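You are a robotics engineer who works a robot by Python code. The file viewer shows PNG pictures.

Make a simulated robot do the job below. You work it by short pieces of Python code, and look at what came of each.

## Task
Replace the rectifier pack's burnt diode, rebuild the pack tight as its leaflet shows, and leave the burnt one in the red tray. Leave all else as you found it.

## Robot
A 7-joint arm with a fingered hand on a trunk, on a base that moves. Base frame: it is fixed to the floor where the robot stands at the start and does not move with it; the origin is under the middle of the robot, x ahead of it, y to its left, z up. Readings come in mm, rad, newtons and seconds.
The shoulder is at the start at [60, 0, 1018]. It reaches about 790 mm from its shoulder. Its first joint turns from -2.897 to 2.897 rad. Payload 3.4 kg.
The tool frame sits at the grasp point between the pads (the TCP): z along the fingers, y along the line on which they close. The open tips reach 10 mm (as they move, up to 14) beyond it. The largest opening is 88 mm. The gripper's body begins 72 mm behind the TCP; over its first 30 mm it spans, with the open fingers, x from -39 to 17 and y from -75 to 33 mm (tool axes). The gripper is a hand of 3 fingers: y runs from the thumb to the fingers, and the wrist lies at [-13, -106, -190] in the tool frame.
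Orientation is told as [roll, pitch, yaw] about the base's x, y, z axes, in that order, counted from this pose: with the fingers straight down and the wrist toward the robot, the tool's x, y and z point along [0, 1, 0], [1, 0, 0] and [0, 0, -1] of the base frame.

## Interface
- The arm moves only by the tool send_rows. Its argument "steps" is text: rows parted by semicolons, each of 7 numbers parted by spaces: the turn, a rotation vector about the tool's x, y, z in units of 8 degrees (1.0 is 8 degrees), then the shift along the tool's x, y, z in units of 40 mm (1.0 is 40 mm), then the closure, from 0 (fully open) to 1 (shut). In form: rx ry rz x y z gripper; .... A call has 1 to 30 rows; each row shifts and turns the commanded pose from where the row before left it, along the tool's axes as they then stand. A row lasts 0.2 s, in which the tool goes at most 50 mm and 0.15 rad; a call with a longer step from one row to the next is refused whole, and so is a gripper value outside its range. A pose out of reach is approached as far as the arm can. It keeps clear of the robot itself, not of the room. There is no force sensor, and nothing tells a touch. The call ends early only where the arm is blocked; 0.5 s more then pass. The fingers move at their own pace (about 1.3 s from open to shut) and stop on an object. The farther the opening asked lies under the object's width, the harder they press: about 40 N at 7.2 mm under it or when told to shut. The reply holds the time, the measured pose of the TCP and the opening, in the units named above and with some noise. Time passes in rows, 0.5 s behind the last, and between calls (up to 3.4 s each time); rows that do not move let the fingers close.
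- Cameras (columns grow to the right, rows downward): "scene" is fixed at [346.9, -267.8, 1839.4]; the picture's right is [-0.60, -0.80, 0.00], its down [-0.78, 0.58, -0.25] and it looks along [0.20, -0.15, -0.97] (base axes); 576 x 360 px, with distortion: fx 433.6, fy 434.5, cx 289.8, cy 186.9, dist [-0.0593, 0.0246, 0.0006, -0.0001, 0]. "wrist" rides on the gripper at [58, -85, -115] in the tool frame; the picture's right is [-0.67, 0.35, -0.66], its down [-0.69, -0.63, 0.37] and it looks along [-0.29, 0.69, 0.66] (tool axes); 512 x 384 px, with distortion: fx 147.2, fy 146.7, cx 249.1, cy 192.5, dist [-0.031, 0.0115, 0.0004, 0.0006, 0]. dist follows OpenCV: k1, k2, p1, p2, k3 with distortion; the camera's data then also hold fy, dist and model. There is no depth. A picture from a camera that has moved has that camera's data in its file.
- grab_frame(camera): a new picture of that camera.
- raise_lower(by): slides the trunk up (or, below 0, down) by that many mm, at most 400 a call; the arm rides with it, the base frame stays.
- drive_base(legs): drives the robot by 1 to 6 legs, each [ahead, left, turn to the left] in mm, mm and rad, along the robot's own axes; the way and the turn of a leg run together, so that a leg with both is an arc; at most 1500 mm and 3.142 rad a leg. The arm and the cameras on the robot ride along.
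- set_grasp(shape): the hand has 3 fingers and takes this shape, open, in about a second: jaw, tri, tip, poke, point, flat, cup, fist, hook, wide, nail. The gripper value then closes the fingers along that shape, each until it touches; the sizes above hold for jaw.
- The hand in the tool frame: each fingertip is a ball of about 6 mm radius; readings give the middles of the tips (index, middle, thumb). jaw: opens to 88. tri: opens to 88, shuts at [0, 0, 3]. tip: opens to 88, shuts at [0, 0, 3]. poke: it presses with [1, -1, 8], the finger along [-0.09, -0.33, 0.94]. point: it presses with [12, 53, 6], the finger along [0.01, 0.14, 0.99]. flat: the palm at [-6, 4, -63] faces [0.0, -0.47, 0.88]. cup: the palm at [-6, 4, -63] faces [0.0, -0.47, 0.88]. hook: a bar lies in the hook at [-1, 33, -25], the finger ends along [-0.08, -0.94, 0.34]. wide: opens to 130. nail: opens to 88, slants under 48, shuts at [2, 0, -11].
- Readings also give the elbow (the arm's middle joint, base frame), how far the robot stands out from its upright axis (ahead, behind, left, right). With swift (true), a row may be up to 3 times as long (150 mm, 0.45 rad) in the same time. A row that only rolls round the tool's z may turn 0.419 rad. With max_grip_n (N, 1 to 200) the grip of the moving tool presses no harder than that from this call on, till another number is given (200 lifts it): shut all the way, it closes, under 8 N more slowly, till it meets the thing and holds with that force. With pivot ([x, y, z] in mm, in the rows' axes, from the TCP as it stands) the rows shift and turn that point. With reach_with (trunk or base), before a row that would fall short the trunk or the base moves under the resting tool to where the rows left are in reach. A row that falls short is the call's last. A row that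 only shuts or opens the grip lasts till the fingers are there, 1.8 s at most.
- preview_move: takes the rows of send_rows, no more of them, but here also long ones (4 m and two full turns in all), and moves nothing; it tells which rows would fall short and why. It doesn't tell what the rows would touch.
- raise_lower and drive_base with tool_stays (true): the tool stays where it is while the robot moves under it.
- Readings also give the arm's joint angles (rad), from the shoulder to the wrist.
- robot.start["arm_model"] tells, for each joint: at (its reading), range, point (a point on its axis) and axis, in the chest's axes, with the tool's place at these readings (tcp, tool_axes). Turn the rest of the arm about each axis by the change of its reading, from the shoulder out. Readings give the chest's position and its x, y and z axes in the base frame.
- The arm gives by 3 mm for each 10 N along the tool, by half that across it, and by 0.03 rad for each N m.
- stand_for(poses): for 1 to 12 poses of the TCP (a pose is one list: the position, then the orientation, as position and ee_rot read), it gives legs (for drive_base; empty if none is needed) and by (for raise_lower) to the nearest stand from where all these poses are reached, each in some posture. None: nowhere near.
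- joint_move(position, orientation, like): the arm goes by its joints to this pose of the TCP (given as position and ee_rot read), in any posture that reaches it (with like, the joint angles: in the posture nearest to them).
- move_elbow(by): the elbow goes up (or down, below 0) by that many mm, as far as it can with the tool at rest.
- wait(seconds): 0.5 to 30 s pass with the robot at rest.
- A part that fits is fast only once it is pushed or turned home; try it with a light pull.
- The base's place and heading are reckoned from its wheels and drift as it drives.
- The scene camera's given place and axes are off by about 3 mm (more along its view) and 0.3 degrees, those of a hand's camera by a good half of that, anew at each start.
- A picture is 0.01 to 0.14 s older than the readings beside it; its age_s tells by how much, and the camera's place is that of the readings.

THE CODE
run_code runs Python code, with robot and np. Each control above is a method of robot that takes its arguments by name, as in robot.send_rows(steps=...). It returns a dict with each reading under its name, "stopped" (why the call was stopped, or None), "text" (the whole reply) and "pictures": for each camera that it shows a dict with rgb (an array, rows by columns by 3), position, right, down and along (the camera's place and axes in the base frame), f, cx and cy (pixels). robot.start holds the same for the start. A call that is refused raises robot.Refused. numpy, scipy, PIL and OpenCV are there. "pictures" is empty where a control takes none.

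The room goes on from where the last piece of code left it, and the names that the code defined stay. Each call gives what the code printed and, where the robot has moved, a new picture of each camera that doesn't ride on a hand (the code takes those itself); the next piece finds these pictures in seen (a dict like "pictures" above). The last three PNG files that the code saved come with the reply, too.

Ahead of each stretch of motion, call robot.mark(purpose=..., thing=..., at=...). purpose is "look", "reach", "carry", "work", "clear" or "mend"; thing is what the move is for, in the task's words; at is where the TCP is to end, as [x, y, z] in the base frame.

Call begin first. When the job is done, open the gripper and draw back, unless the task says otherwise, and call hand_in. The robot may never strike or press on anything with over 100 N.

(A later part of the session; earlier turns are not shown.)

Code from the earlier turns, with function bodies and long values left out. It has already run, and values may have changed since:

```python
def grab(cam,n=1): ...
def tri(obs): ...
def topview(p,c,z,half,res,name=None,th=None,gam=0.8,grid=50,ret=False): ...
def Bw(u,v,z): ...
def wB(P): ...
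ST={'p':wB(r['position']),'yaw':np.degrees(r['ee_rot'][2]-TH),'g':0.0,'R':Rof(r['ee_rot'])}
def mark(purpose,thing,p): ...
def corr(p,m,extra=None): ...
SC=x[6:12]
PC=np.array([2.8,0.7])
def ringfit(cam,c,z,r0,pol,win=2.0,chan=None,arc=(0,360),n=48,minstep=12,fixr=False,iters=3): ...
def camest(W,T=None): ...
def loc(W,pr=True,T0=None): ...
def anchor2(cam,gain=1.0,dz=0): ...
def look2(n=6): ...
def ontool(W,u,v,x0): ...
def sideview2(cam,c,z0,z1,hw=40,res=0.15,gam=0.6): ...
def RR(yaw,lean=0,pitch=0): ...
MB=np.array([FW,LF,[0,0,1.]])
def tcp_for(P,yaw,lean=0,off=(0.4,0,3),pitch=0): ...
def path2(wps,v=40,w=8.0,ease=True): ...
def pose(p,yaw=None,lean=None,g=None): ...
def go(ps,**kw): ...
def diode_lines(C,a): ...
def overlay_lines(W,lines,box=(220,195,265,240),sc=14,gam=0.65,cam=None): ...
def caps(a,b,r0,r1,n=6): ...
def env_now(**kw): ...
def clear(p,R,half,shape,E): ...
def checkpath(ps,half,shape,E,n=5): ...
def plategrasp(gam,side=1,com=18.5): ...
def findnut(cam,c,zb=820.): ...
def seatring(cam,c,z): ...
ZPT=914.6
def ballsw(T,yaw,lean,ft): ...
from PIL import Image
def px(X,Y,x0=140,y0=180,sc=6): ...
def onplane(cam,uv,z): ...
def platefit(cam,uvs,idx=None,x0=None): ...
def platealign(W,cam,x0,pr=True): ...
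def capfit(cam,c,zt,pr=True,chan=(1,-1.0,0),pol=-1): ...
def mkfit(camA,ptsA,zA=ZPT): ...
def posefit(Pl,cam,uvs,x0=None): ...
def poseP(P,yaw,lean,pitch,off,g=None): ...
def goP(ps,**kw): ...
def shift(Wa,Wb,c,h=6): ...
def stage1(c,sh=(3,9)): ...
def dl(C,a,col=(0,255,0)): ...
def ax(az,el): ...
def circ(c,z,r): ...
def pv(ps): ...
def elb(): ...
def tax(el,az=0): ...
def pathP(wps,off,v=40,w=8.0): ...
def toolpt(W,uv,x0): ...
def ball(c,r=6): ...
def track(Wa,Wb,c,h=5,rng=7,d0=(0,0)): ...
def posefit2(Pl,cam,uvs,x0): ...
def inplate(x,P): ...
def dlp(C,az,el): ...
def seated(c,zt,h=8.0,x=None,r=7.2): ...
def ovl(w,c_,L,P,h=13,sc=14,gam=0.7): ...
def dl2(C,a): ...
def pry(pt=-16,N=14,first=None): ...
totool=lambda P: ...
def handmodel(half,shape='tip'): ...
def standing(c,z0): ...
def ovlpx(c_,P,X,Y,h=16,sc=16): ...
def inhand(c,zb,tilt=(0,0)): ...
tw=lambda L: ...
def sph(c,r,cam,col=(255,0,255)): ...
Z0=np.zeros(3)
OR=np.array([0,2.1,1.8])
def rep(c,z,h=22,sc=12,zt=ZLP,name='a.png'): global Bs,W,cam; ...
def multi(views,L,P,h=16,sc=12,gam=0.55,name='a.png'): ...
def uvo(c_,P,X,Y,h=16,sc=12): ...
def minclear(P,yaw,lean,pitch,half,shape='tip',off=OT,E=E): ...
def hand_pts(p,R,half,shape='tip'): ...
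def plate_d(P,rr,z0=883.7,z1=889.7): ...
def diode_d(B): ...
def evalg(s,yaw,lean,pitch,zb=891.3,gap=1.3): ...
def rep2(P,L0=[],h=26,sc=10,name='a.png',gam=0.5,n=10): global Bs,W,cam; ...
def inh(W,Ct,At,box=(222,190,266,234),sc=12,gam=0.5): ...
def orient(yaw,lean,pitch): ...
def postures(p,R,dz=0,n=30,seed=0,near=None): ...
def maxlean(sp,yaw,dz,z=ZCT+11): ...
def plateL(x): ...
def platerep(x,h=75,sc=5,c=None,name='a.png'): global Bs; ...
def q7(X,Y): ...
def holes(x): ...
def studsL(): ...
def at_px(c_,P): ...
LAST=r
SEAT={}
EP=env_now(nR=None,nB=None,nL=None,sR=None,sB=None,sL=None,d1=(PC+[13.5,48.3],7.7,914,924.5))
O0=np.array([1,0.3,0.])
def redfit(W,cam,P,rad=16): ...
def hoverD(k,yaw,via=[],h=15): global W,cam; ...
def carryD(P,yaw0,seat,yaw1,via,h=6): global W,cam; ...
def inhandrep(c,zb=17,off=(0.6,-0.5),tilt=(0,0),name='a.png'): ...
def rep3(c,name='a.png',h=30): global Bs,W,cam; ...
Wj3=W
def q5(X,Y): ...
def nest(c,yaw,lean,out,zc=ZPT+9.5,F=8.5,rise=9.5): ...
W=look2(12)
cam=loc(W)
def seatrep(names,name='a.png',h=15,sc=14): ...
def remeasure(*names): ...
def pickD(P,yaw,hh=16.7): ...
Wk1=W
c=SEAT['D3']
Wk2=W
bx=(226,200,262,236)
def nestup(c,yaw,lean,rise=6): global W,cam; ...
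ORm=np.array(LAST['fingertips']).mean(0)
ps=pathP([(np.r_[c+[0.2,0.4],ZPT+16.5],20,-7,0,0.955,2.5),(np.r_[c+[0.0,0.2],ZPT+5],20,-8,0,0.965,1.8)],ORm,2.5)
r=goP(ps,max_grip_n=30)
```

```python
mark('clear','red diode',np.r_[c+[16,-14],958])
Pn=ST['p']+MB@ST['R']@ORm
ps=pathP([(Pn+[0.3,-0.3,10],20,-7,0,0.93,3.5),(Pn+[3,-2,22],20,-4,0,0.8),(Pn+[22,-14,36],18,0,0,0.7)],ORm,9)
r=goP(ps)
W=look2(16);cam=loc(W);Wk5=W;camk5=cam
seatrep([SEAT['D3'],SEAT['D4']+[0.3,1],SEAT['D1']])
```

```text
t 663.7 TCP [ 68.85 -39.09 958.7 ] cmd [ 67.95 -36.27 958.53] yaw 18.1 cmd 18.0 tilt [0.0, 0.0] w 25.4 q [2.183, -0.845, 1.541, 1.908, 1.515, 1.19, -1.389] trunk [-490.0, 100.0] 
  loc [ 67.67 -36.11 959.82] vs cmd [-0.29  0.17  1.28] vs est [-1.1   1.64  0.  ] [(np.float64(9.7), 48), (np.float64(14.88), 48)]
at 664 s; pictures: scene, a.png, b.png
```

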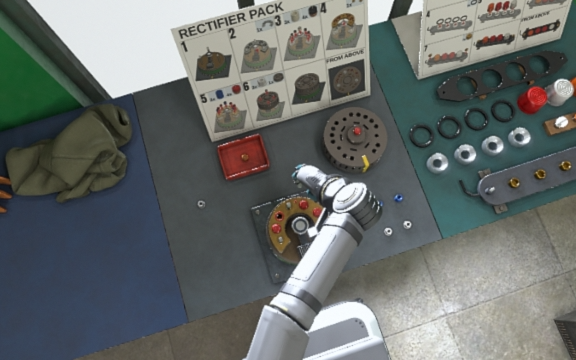

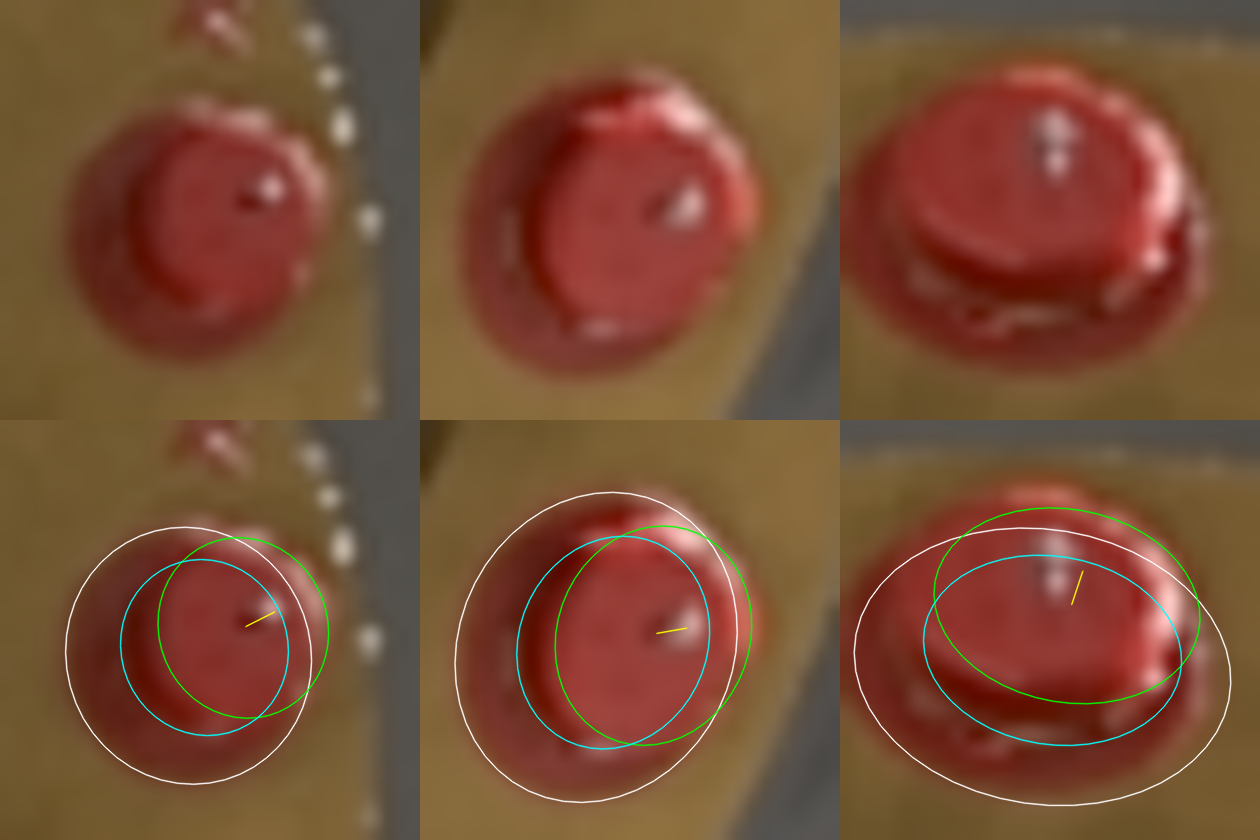

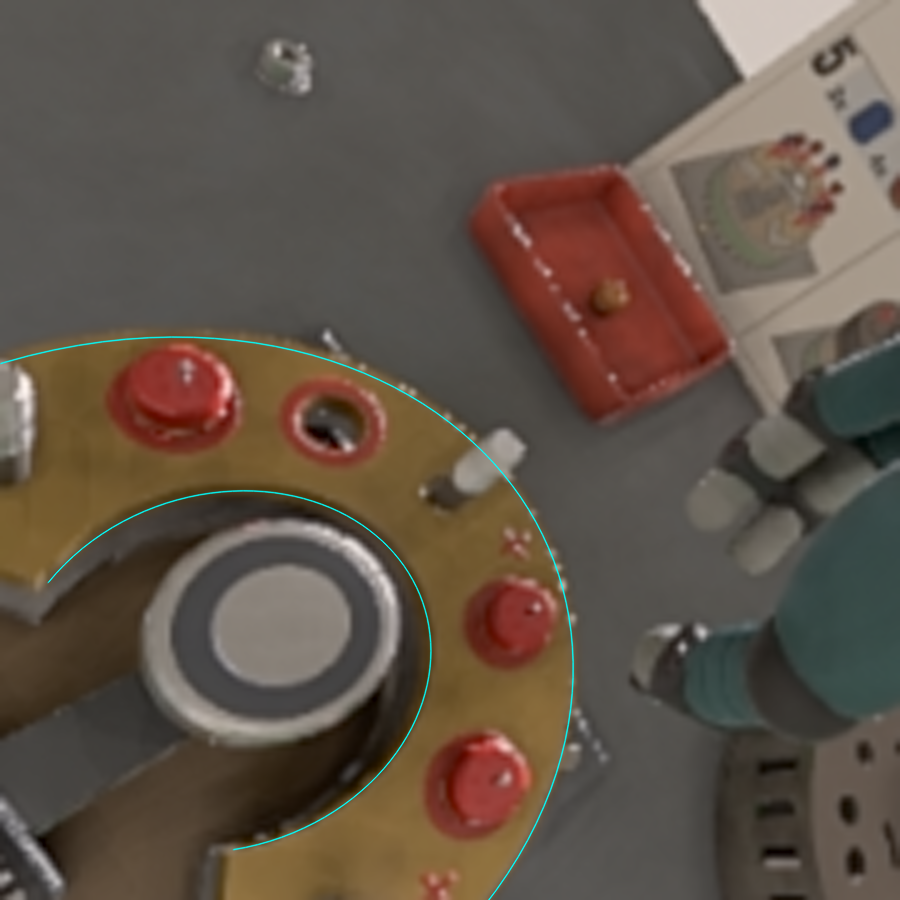

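```python
remeasure('D2');anchor2(cam)
Pd=hoverD('1',-12,via=[(np.array([130,-130,958]),2,0,0,0.7)])
```

```text
D2 [36.94 35.91] moved [0.32 0.46] (np.float64(10.70105627495268), np.float64(0.10595606884778164), 40)
t 666.1 TCP [ 178.33 -195.37  916.5 ] cmd [ 177.5  -194.28  918.8 ] yaw -11.7 cmd -12.0 tilt [0.0, 0.0] w 24.2 q [2.841, -1.148, 1.796, 1.281, 1.573, 1.025, -0.852] trunk [-490.0, 100.0] 
[ 1.16 -0.75 -2.22] [[7.0, 17.4, 1.8], [-6.7, 17.8, 4.2], [0.3, -19.5, 2.2]]
fit [2.55 0.12] moved [ 2.35 -1.22  0.  ] 1.2348537
at 666 s; pictures: scene, a.png
```

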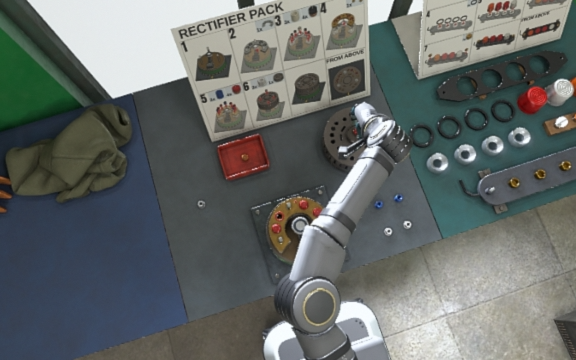

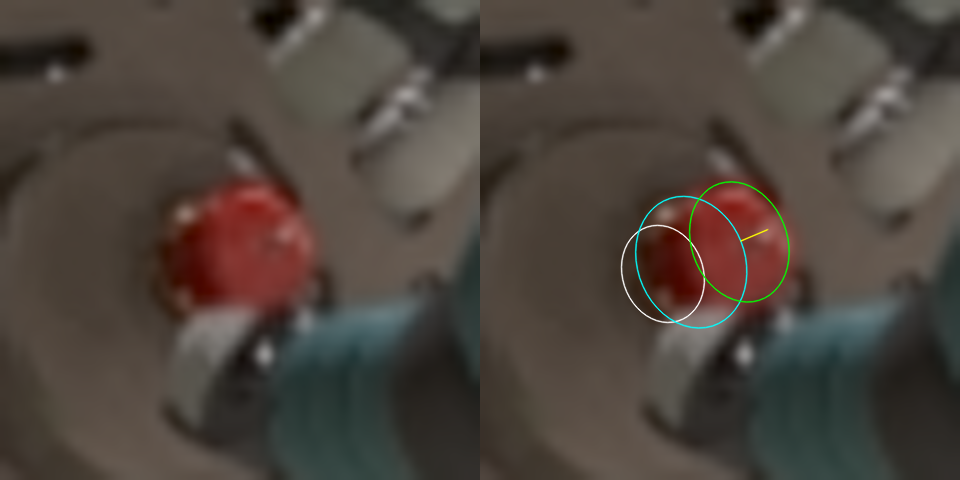

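```python
zb=pickD(Pd+[0,-0.5,0],-12,hh=17)
EP['d3']=(SEAT['D3'],7.7,914,924.5);EP['d4']=(SEAT['D4'],7.7,914,924.5)
for yaw in(6,10,14,18):
    print(yaw,minclear(np.r_[SEAT['D2'],924],yaw,3,3,12,shape='tri',off=O0,E=EP)[1],minclear(np.r_[SEAT['D2'],924],yaw,3,3,16,shape='tri',off=O0,E=EP)[1],minclear(np.r_[SEAT['D2'],929],yaw,-4,0,8,shape='tri',off=O0,E=EP)[1])
carryD(Pd,-12,'D2',11,[(np.array([130,-100,962]),-2,0,0,None),(np.r_[SEAT['D2']+[22,-6],974],9,0,0,None),(np.r_[SEAT['D2']+[2,2],960],11,0,0,None,12)])
inhandrep(SEAT['D2'],zb=zb,off=(0.6,0.6));Wl1=W;caml1=cam
```

```text
t 668.2 TCP [ 179.3  -197.25  906.3 ] cmd [ 179.85 -196.    905.8 ] yaw -11.7 cmd -12.0 tilt [0.0, 0.0] w 10.8 q [2.847, -1.162, 1.812, 1.285, 1.588, 1.007, -0.866] trunk [-490.0, 100.0] 
[[7.6, 9.2, 3.0], [-7.3, 8.6, 2.9], [0.2, -12.2, 2.2]] 10.8
pick est [-1.21 -0.39  0.92] TCP over base 17.924229778796644
6 [(('thumb', 'd1'), 3.4), (('middle', 'studB'), 8.8), (('thumb', 'bearing'), 12.6)] [(('thumb', 'd1'), 2.2), (('middle', 'studB'), 9.5), (('thumb', 'bearing'), 10.8)] [(('thumb', 'd1'), 6.9), (('middle', 'studB'), 7.7), (('thumb', 'bearing'), 13.3)]
10 [(('thumb', 'd1'), 4.3), (('middle', 'studB'), 9.6), (('thumb', 'bearing'), 11.4)] [(('thumb', 'd1'), 3.5), (('thumb', 'bearing'), 9.5), (('middle', 'studB'), 10.6)] [(('thumb', 'd1'), 7.4), (('middle', 'studB'), 8.8), (('thumb', 'bearing'), 12.4)]
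14 [(('thumb', 'd1'), 5.3), (('thumb', 'bearing'), 10.3), (('middle', 'studB'), 10.5)] [(('thumb', 'd1'), 4.7), (('thumb', 'bearing'), 8.1), (('middle', 'studB'), 11.8)] [(('thumb', 'd1'), 8.0), (('middle', 'studB'), 9.8), (('thumb', 'bearing'), 11.7)]
18 [(('thumb', 'd1'), 6.2), (('thumb', 'bearing'), 9.3), (('middle', 'studB'), 11.3)] [(('thumb', 'd1'), 5.9), (('thumb', 'bearing'), 6.9), (('middle', 'studB'), 13.0)] [(('thumb', 'd1'), 8.6), (('middle', 'studB'), 10.7), (('thumb', 'bearing'), 11.0)]
  clearance [(('thumb', 'd1'), 9.7, 17), (('middle', 'studB'), 10.0, 17), (('thumb', 'bearing'), 13.4, 17), (('thumb', 'studB'), 19.9, 11), (('index', 'd1'), 21.5, 17)]
t 672.7 TCP [ 40.26  34.29 939.1 ] cmd [ 39.64  35.57 937.6 ] yaw 11.0 cmd 11.0 tilt [-0.002, 0.002] w 9.0 q [1.798, -0.923, 1.426, 2.122, 1.543, 1.025, -1.175] trunk [-490.0, 100.0] 
[[7.6, 9.2, 3.0], [-7.3, 8.6, 2.9], [1.4, -12.1, 2.1]] 9.0
  loc [ 38.47  36.07 939.52] vs cmd [-1.17  0.5   1.92] vs est [-1.06  1.62  0.  ] [(np.float64(9.67), 48), (np.float64(14.61), 48)]
foot - seat [-0.8   0.16  7.  ]
at 673 s; pictures: scene, a.png
```

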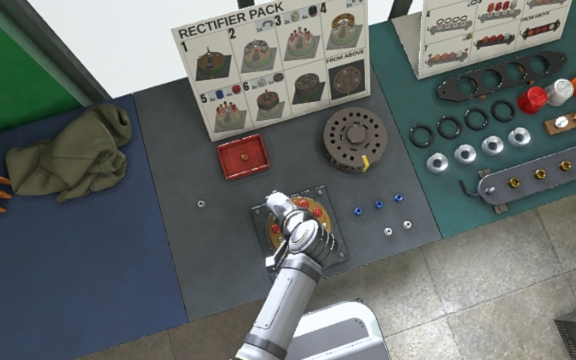

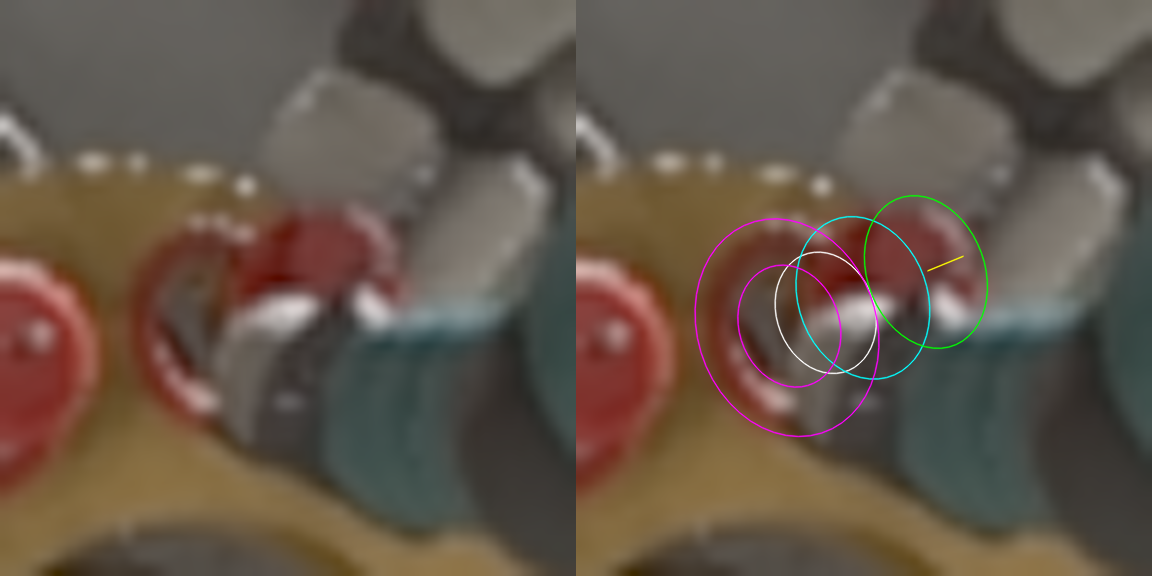

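```python
anchor2(cam)
OD=np.array([0.4,-0.8,zb]);c=SEAT['D2']+[0.5,-0.1]
mark('work','red diode',np.r_[c,924])
r=goP(pathP([(np.r_[c,ZPT+1.5],14,0,0,None,3),(np.r_[c,ZPT-4],14,0.6,0.6,None,1.8)],OD,3));print(r['fingertips'],r['width'])
r=goP(pathP([(np.r_[c+[-0.1,-0.2],ZPT-8],14,2.8,2.8,None),(np.r_[c+[-0.3,-0.5],ZPT-13.5],14,2.8,2.8,None)],OD,1.8),max_grip_n=20);print(r['fingertips'],r['width'])
rep3(c);Wl2=W
```

```text
t 674.2 TCP [ 41.54  35.48 931.1 ] cmd [ 41.25  36.54 928.52] yaw 14.0 cmd 14.0 tilt [-0.006, 0.009] w 9.1 q [1.838, -0.927, 1.47, 2.11, 1.576, 1.038, -1.243] trunk [-490.0, 100.0] 
[[7.6, 9.2, 3.0], [-7.1, 7.6, 3.7], [1.4, -12.1, 2.1]] 9.1
t 676.0 TCP [ 41.51  35.57 926.1 ] cmd [ 41.45  36.87 918.96] yaw 13.7 cmd 14.0 tilt [-0.051, 0.042] w 7.9 q [1.833, -0.958, 1.478, 2.091, 1.539, 1.021, -1.21] trunk [-490.0, 100.0] 
[[6.8, 8.1, 2.6], [-6.9, 6.5, 2.1], [0.4, -11.9, 1.8]] 7.9
  loc [ 40.97  36.99 926.22] vs cmd [-0.49  0.11  7.26] vs est [-0.69  1.13  0.  ] [(np.float64(9.68), 48), (np.float64(14.6), 47)]
[[  6.84   8.85   8.3 ]
 [  8.62  -4.78   9.55]
 [-10.98  -2.09  10.39]]
at 676 s; pictures: scene, a.png, b.png
```

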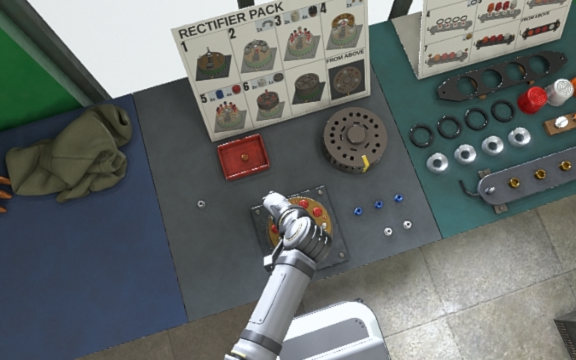

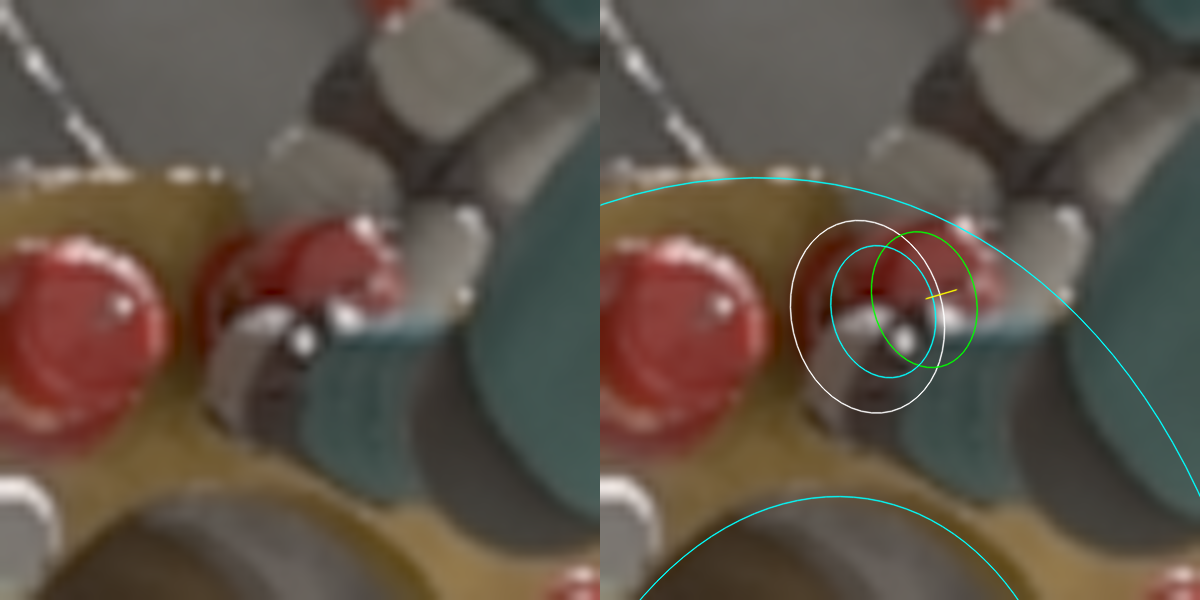

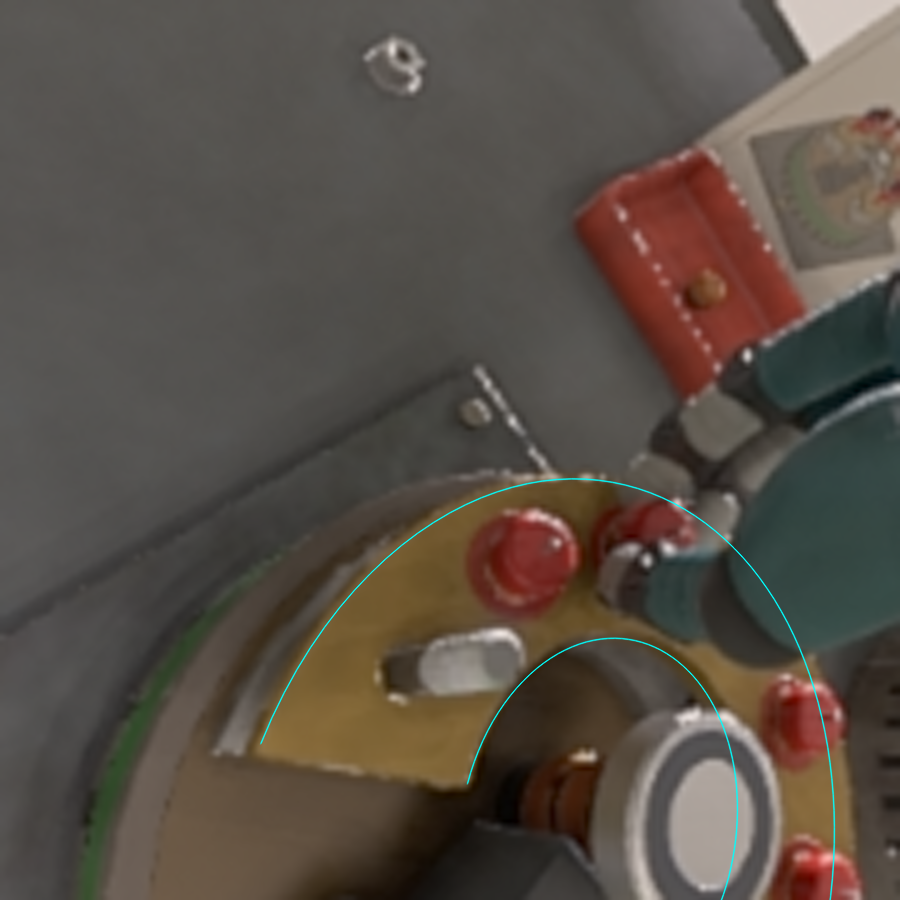

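```python
nestup(c,14,-4,rise=7)
```

```text
t 677.8 TCP [ 41.41  36.17 924.9 ] cmd [ 41.45  36.87 925.96] yaw 13.9 cmd 14.0 tilt [-0.05, 0.049] w 20.7 q [1.829, -0.955, 1.475, 2.089, 1.529, 1.025, -1.203] trunk [-490.0, 100.0] 
t 680.2 TCP [ 39.27  35.01 938.7 ] cmd [ 38.24  35.88 939.4 ] yaw 14.1 cmd 14.0 tilt [0.072, 0.0] w 6.5 q [1.869, -0.873, 1.463, 2.103, 1.564, 1.091, -1.239] trunk [-490.0, 100.0] 
[[6.5, 4.4, 2.5], [-8.3, 5.2, 1.3], [-0.3, -2.2, -0.8]] 6.5
  loc [ 38.78  36.53 939.78] vs cmd [0.54 0.65 0.39] vs est [-0.46  0.73  0.  ] [(np.float64(9.65), 48), (np.float64(14.64), 48)]
[[ 1.19  7.54 23.14]
 [ 5.56 -6.67 23.31]
 [-3.52 -0.86 25.96]]
at 680 s; pictures: scene, a.png, b.png
```

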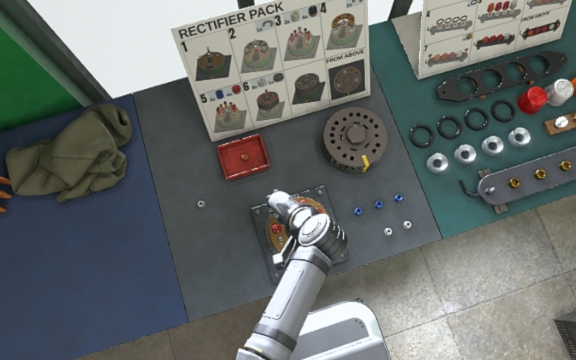

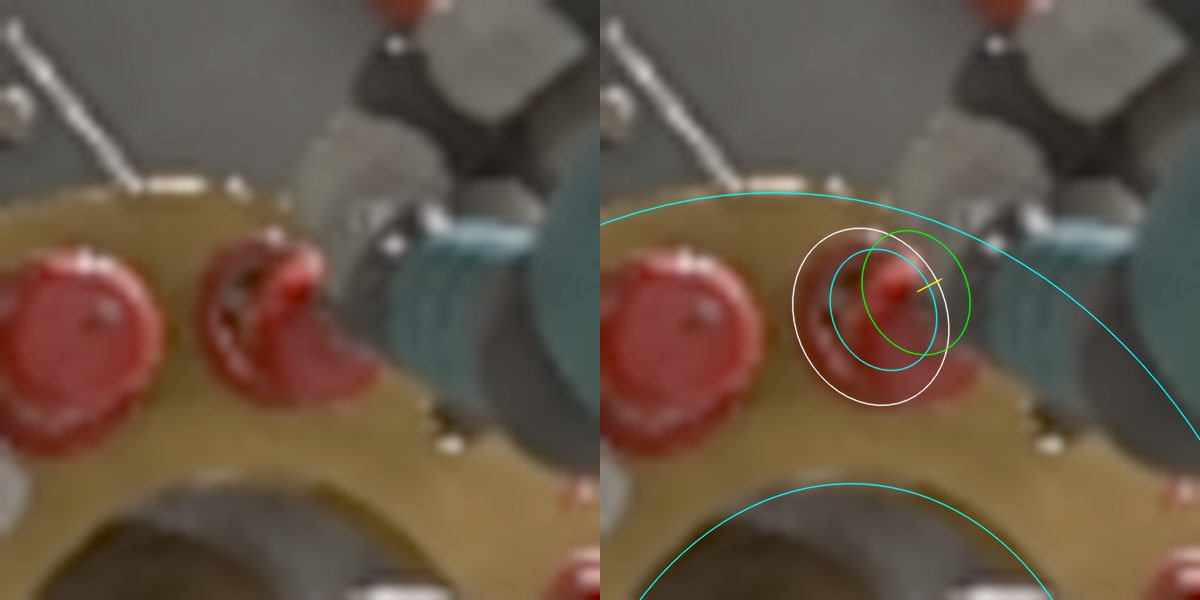

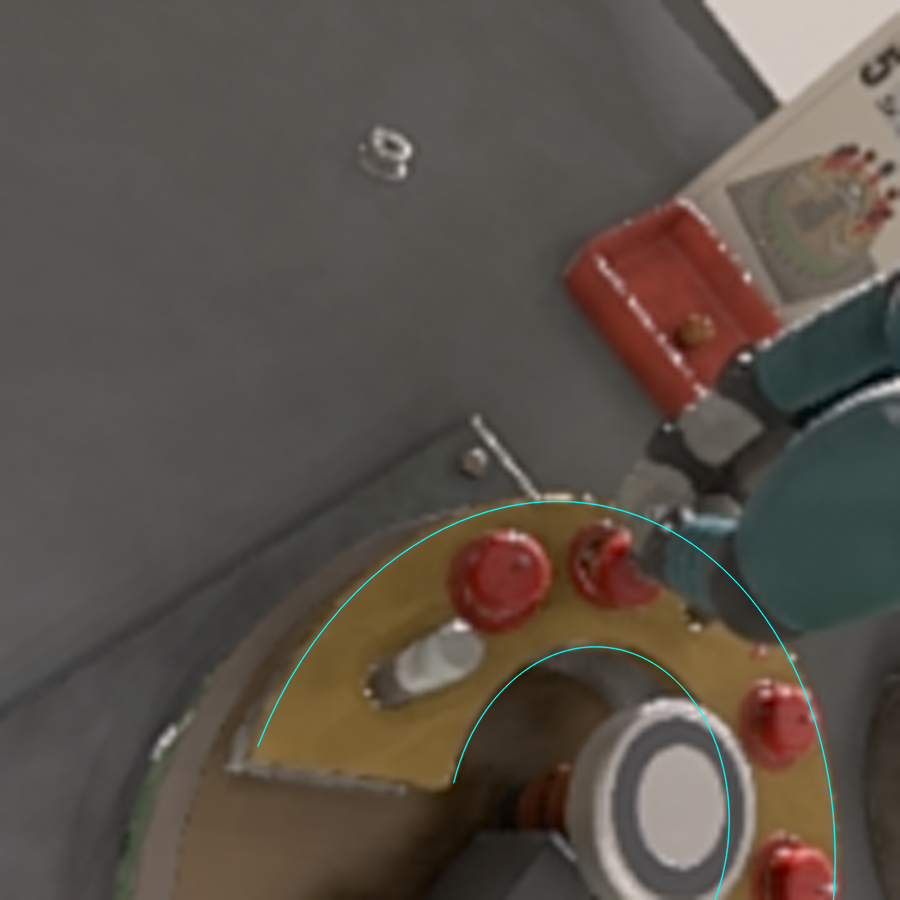

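```python
mark('mend','red diode',np.r_[c,929])
anchor2(cam)
r=goP([poseP(ST['p']+[0,0,1.5],14,-4,0,Z0,0.9),poseP(ST['p']+[0,-1,1.5],14,-3,0,Z0,0.68)]);print(r['fingertips'],r['width'])
W=look2(16);cam=loc(W);Wl3=W;caml3=cam
def tilted(c,az,t,dep=3.0,zt=ZPT):
    a=np.array([np.sin(np.radians(t))*np.cos(np.radians(az)),np.sin(np.radians(t))*np.sin(np.radians(az)),np.cos(np.radians(t))])
    foot=np.r_[c,zt]-dep*a;return dl(foot+11.6*a,a)+[(circ(c,zt,10.7),(255,255,255))],foot+15.3*a
P_=np.r_[c,ZPT+6]
Image.fromarray(np.hstack([ovl(W,cam,L,P_,h=17,sc=14,gam=0.6) for L in([],tilted(c,255,18)[0],tilted(c,270,24)[0])])).save('a.png')
```

```text
t 681.2 TCP [ 38.6   35.41 940.4 ] cmd [ 38.78  35.53 941.28] yaw 14.0 cmd 14.0 tilt [0.052, 0.002] w 26.6 q [1.852, -0.881, 1.45, 2.107, 1.557, 1.082, -1.236] trunk [-490.0, 100.0] 
[[7.1, 20.2, 3.0], [-7.9, 20.3, 3.9], [-0.5, -21.3, 3.0]] 26.6
  loc [ 37.91  36.04 940.77] vs cmd [-0.87  0.51 -0.51] vs est [-0.82  0.38  0.  ] [(np.float64(9.62), 48), (np.float64(14.59), 47)]
at 681 s; pictures: scene, a.png
```

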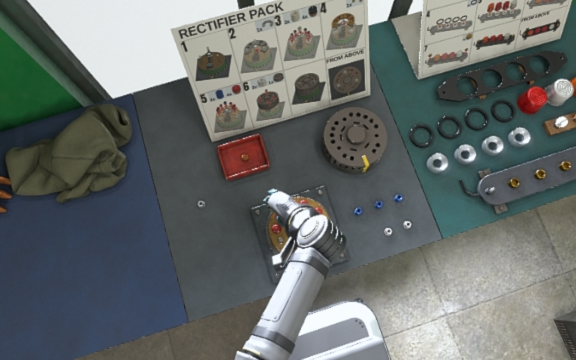

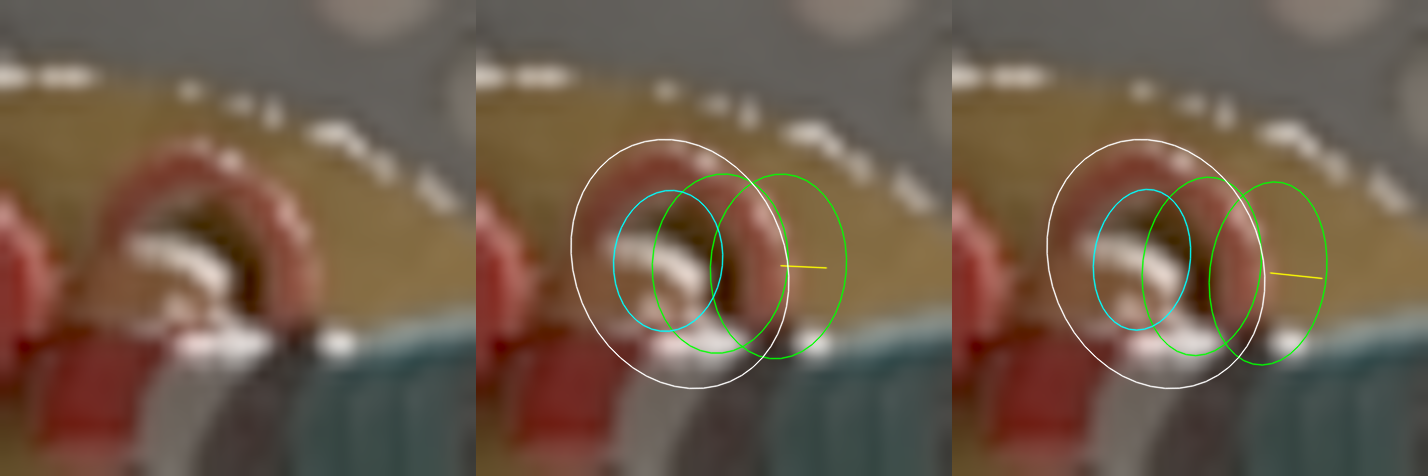

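```python
Image.fromarray(ovl(W,cam,[],np.r_[c+[-10,-8],ZPT+6],h=36,sc=12,gam=0.6)).save('a.png')
S=grab('scene',8);Sc=corr(S,SC)
Image.fromarray(np.hstack([topview(cam,Bw(*c,0),ZPT+7,45,0.15,grid=10),topview(Sc,Bw(*c,0),ZPT+7,45,0.15,grid=10)])).save('b.png')
print(wB(cam['position']),cam['true']+np.array(LAST['fingertips'])@(MB@ST['R']).T-np.r_[c,ZPT])
```

```text
[ -59.76   63.14 1059.27] [[ 15.51  11.45  23.54]
 [ 19.22  -3.02  21.86]
 [-22.92  -5.96  23.14]]
at 681 s; pictures: a.png, b.png
```

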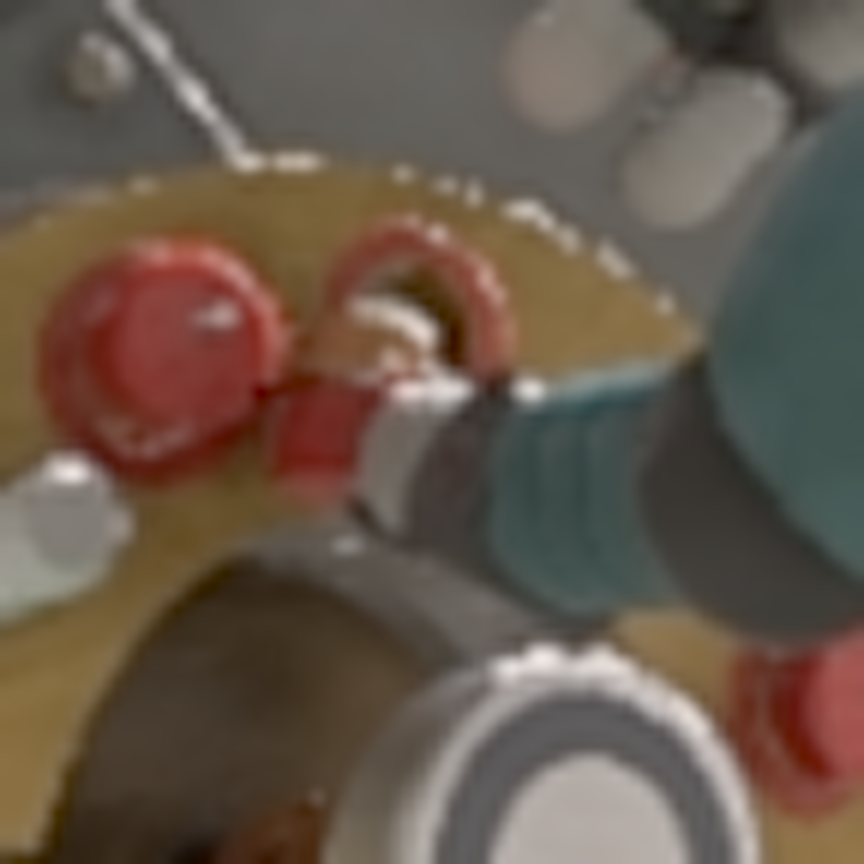

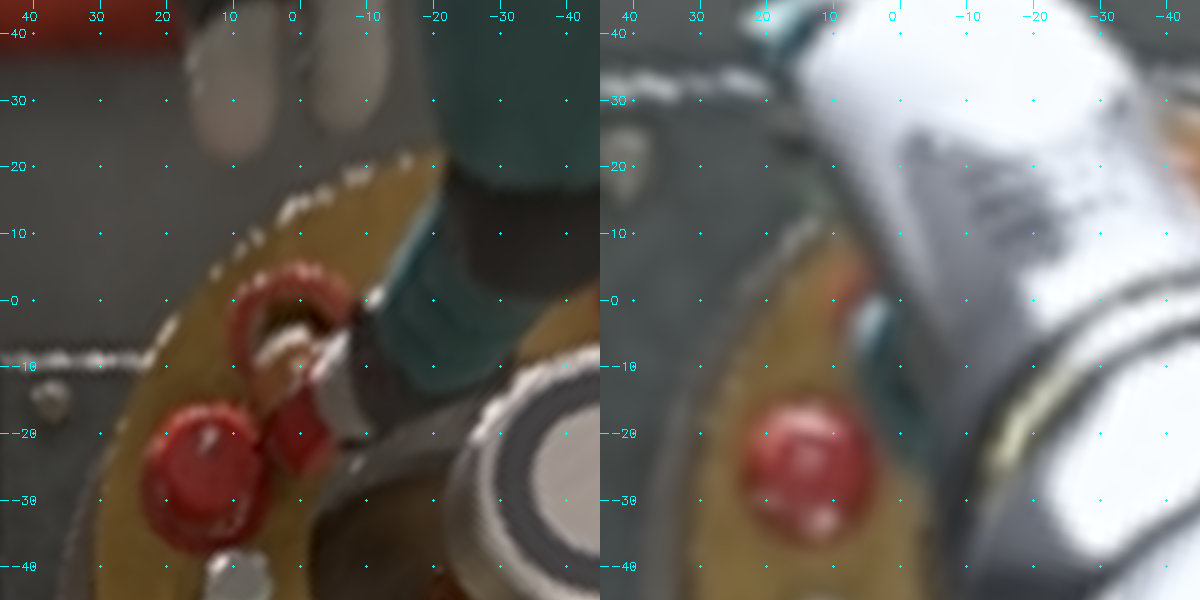

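```python
mark('mend','toppled red diode',np.r_[c+[-6,-2],966])
anchor2(cam)
ps=pathP([(ST['p']+[2,0,14],8,-2,0,0.68,8),(np.r_[c+[4,-6],966],-58,0,0,0.5)],Z0,12)
t=pv(ps);assert t.startswith('every'),t
r=goP(ps)
W=look2(16);cam=loc(W);Wm0=W;camm0=cam
S=grab('scene',8);Sc=corr(S,SC)
Image.fromarray(ovl(W,cam,[],np.r_[c+[-12,-2],ZPT+6],h=30,sc=14,gam=0.6)).save('a.png')
Image.fromarray(np.hstack([topview(cam,Bw(*c,0),ZPT+7,45,0.15,grid=10),topview(Sc,Bw(*c,0),ZPT+7,45,0.15,grid=10)])).save('b.png')
print(wB(cam['position']))
```

```text
t 684.0 TCP [ 46.25  28.01 964.9 ] cmd [ 44.24  30.51 966.  ] yaw -58.1 cmd -58.0 tilt [0.003, 0.0] w 43.2 q [1.758, -1.225, 1.365, 1.838, 0.848, 1.108, 0.578] trunk [-490.0, 100.0] 
  loc [ 43.89  29.41 965.3 ] vs cmd [-0.35 -1.1  -0.7 ] vs est [-2.13  1.07  0.  ] [(np.float64(14.52), 23)]
[  44.7   134.09 1080.89]
at 684 s; pictures: scene, a.png, b.png
```

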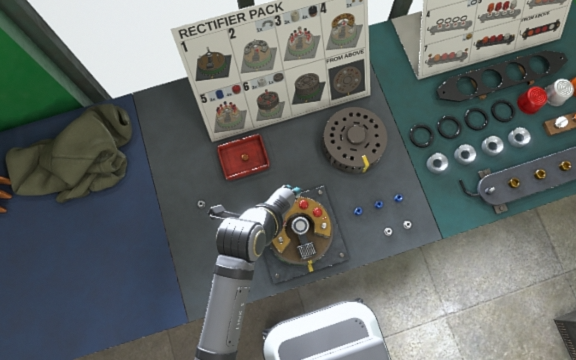

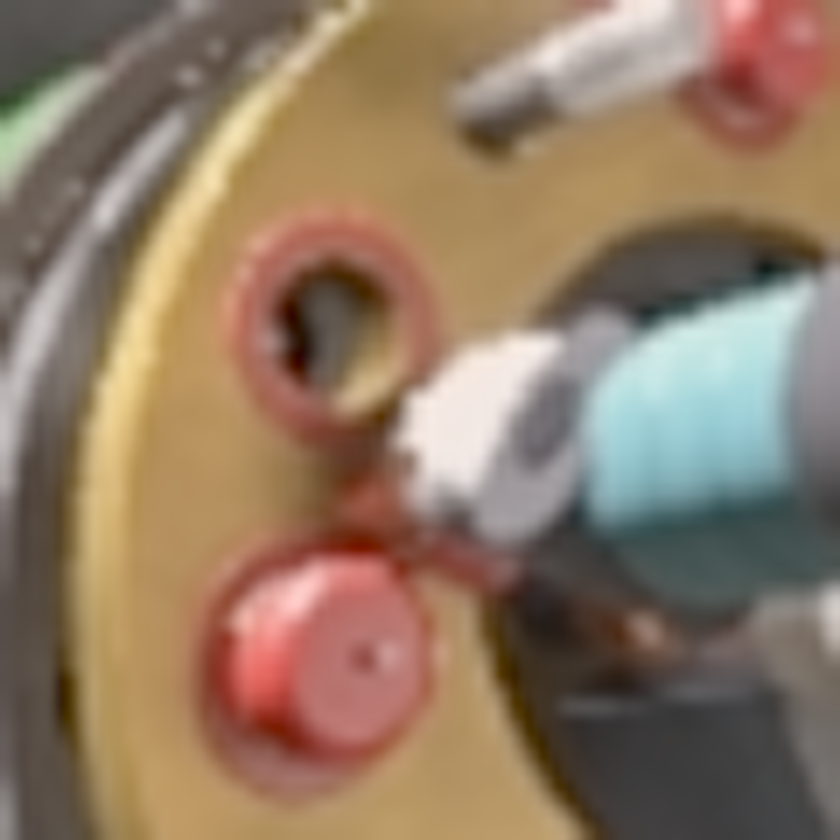

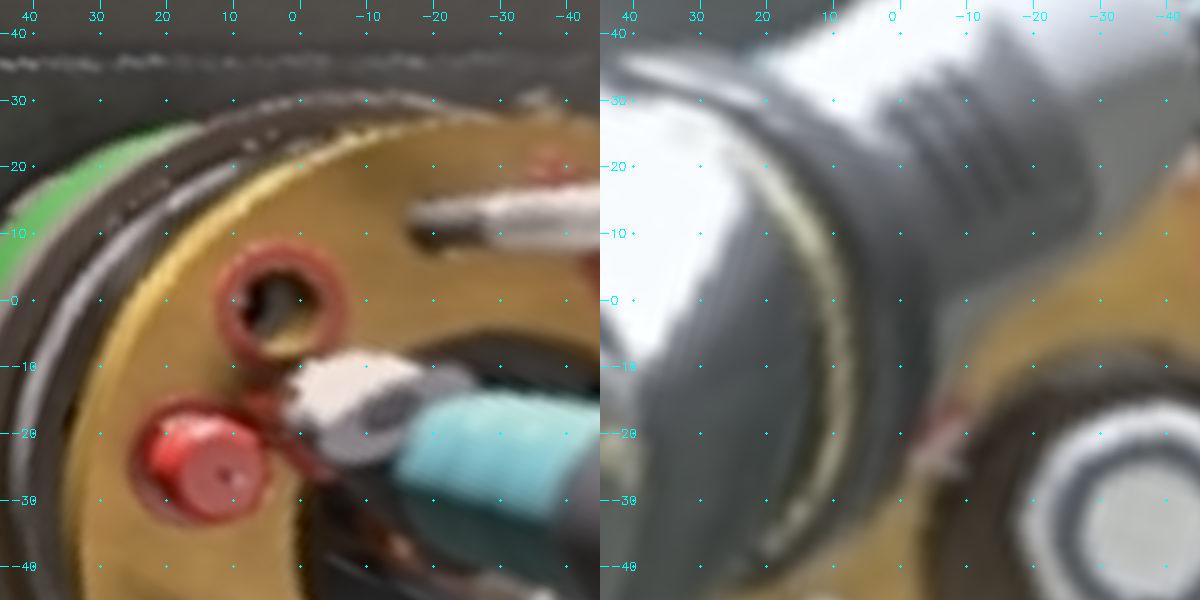

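```python
r=robot.set_grasp(shape='tip');ST['g']=0;LAST=r
W=look2(20);cam=loc(W);Wm0=W;camm0=cam
f=seatring(cam,c,ZPT);print(f[0]-PC,f[1:])
Image.fromarray(ovl(W,cam,[],np.r_[c+[-12,-2],ZPT+6],h=30,sc=14,gam=0.8)).save('a.png')
Image.fromarray(topview(cam,Bw(*c,0),ZPT+7,45,0.12,grid=10)).save('b.png')
```

```text
loc [ 44.16  29.35 965.31] vs cmd [-0.08 -1.16 -0.69] vs est [-1.91  0.72  0.  ] [(np.float64(14.27), 27)]
[36.56 34.03] (np.float64(10.721641688160062), np.float64(0.12993675068888866), 34)
at 685 s; pictures: scene, a.png, b.png
```

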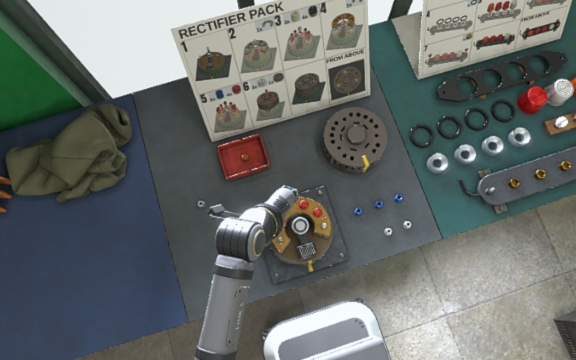

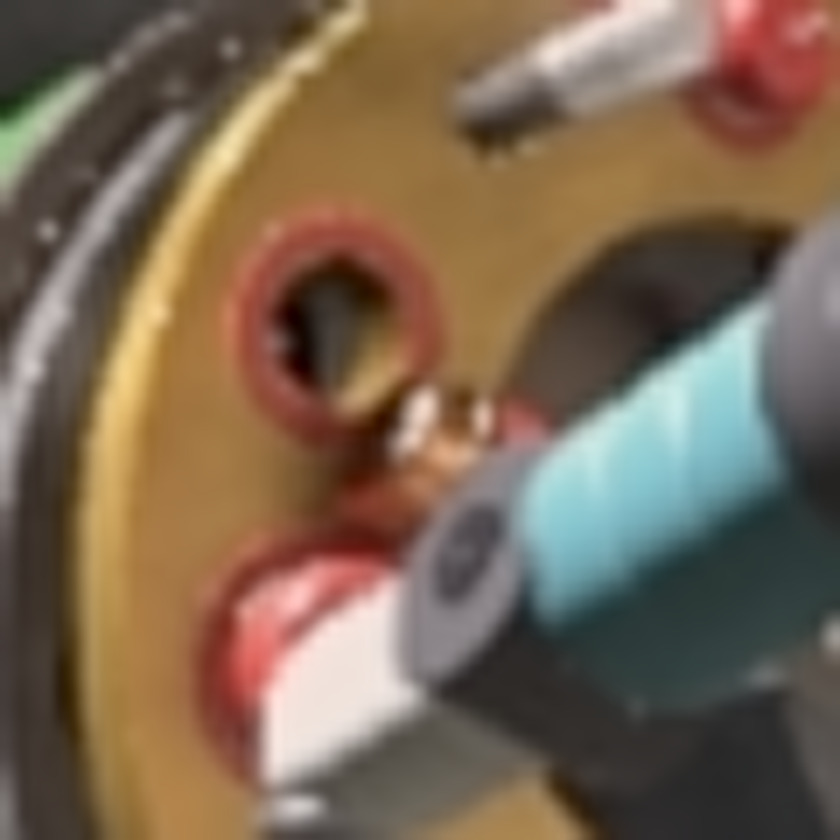

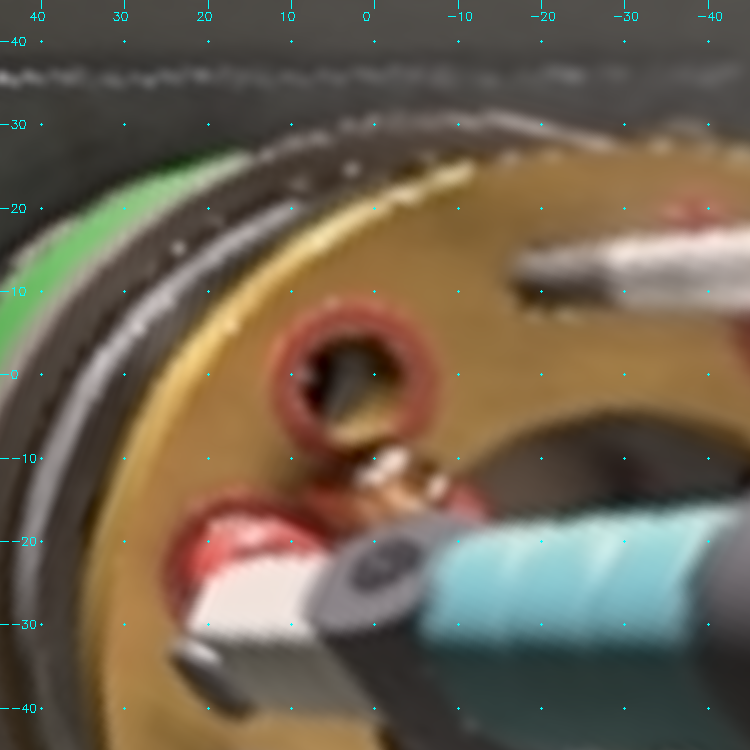

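```python
r=goP([poseP(ST['p'],ST['yaw'],0,0,Z0,0.78)],max_grip_n=6)
W=look2(20);cam=loc(W);Wm1=W;camm1=cam
f=seatring(cam,c,ZPT);print(f[0]-PC,f[1:])
S=grab('scene',12);Sc=corr(S,SC)
Image.fromarray(ovl(W,cam,[],np.r_[c+[-12,-2],ZPT+6],h=30,sc=14,gam=0.8)).save('a.png')
Image.fromarray(np.hstack([topview(cam,Bw(*c,0),ZPT+7,45,0.15,grid=10),topview(Sc,Bw(*c,0),ZPT+7,45,0.15,grid=10)])).save('b.png')
```

```text
t 687.1 TCP [ 46.24  28.32 964.9 ] cmd [ 44.24  30.51 966.  ] yaw -57.9 cmd -58.0 tilt [0.003, 0.0] w 19.6 q [1.758, -1.225, 1.363, 1.838, 0.85, 1.108, 0.576] trunk [-490.0, 100.0] 
  loc [ 44.15  29.67 965.31] vs cmd [-0.1  -0.84 -0.69] vs est [-1.92  1.04  0.  ] [(np.float64(9.81), 26), (np.float64(14.25), 33)]
[36.57 34.31] (np.float64(10.758459583355291), np.float64(0.11837424626927184), 34)
at 687 s; pictures: scene, a.png, b.png
```

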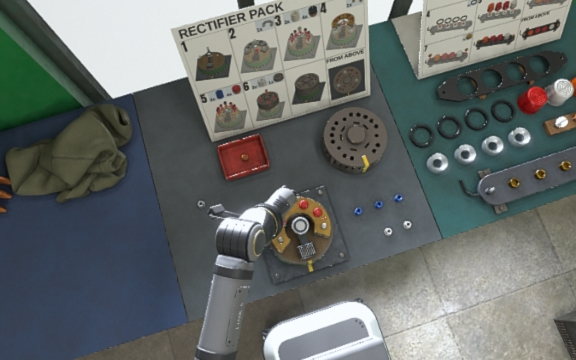

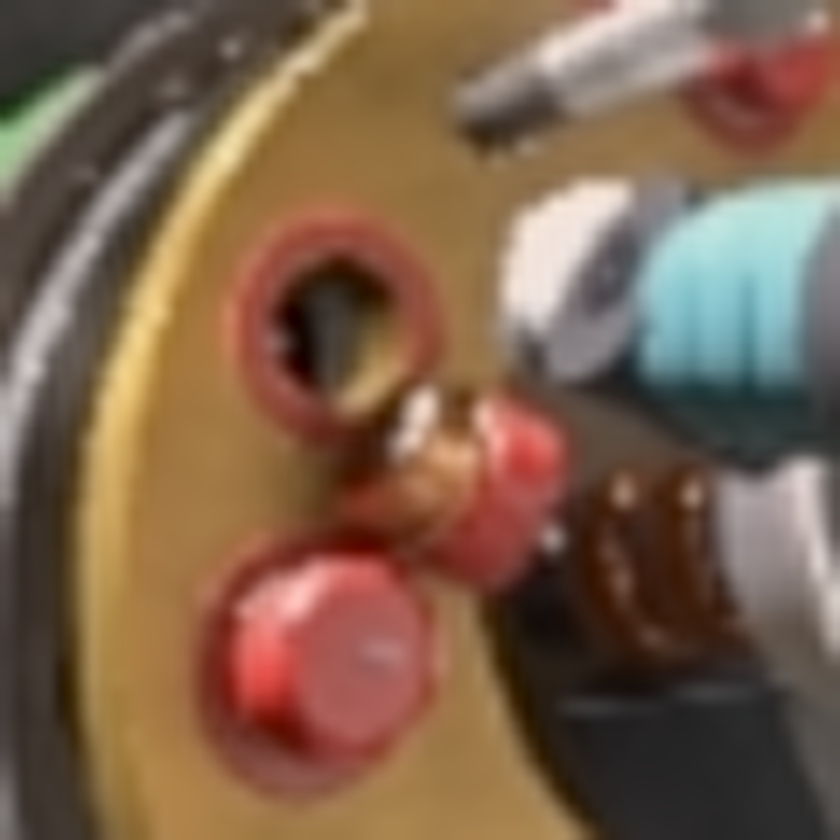

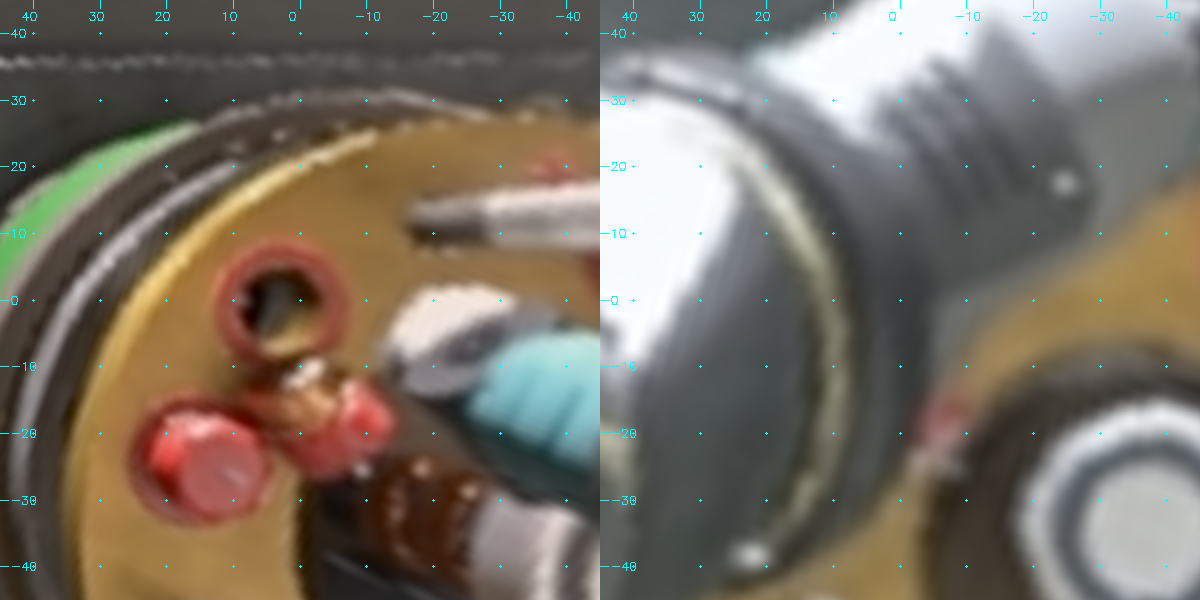

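```python
f3=seatring(caml3,c,ZPT);print(f3[0]-PC,f3[1:])
def d1top(cam): 
    f=ringfit(cam,PC+[13.3,49],ZPT,10,-1,2.0,chan=[1,-1.0,0],minstep=8,n=40);return f
print(d1top(caml3),d1top(camm1))
c2=f3[0].copy()
camm1=camest(Wm1,camm1['true']+np.r_[c2-f[0],0]);camm1['true']=cam['true']+np.r_[c2-f[0],0];print(camm1['true'])
u1=uvo(caml3,np.r_[c+[-10,-8],ZPT+6],348,545,36,12);u2=uvo(cam,np.r_[c+[-12,-2],ZPT+6],552,540,30,14)
X,res=tri([(caml3,*u1),(camm1,*u2)]);print('pin tip',wB(X)-np.r_[PC,ZPT],res)
CL2=np.r_[PC+[19.5,31],ZPT+7.4]
multi([(Wl3,caml3),(Wm1,camm1),(S,Sc)],dlp(CL2,218,0)+[(circ(c2,ZPT,10.7),(255,255,255)),(circ(PC,ZPT,32.3),(255,0,255))],CL2+[3,2,0],h=19,sc=13,gam=0.75)
```

```text
[37.16 35.11] (np.float64(11.104159950177953), np.float64(0.10233800374322577), 23)
(array([15.2 , 50.05]), np.float64(10.327020006664322), np.float64(0.17542854353439719), 30) (array([15.43, 49.08]), np.float64(10.899504546159447), np.float64(0.14001097057257716), 20)
[ 44.74  30.46 965.31]
pin tip [12.51 27.48  7.37] [array([-0.11, -0.03]), array([ 0.06, -0.08])]
at 687 s; pictures: a.png
```

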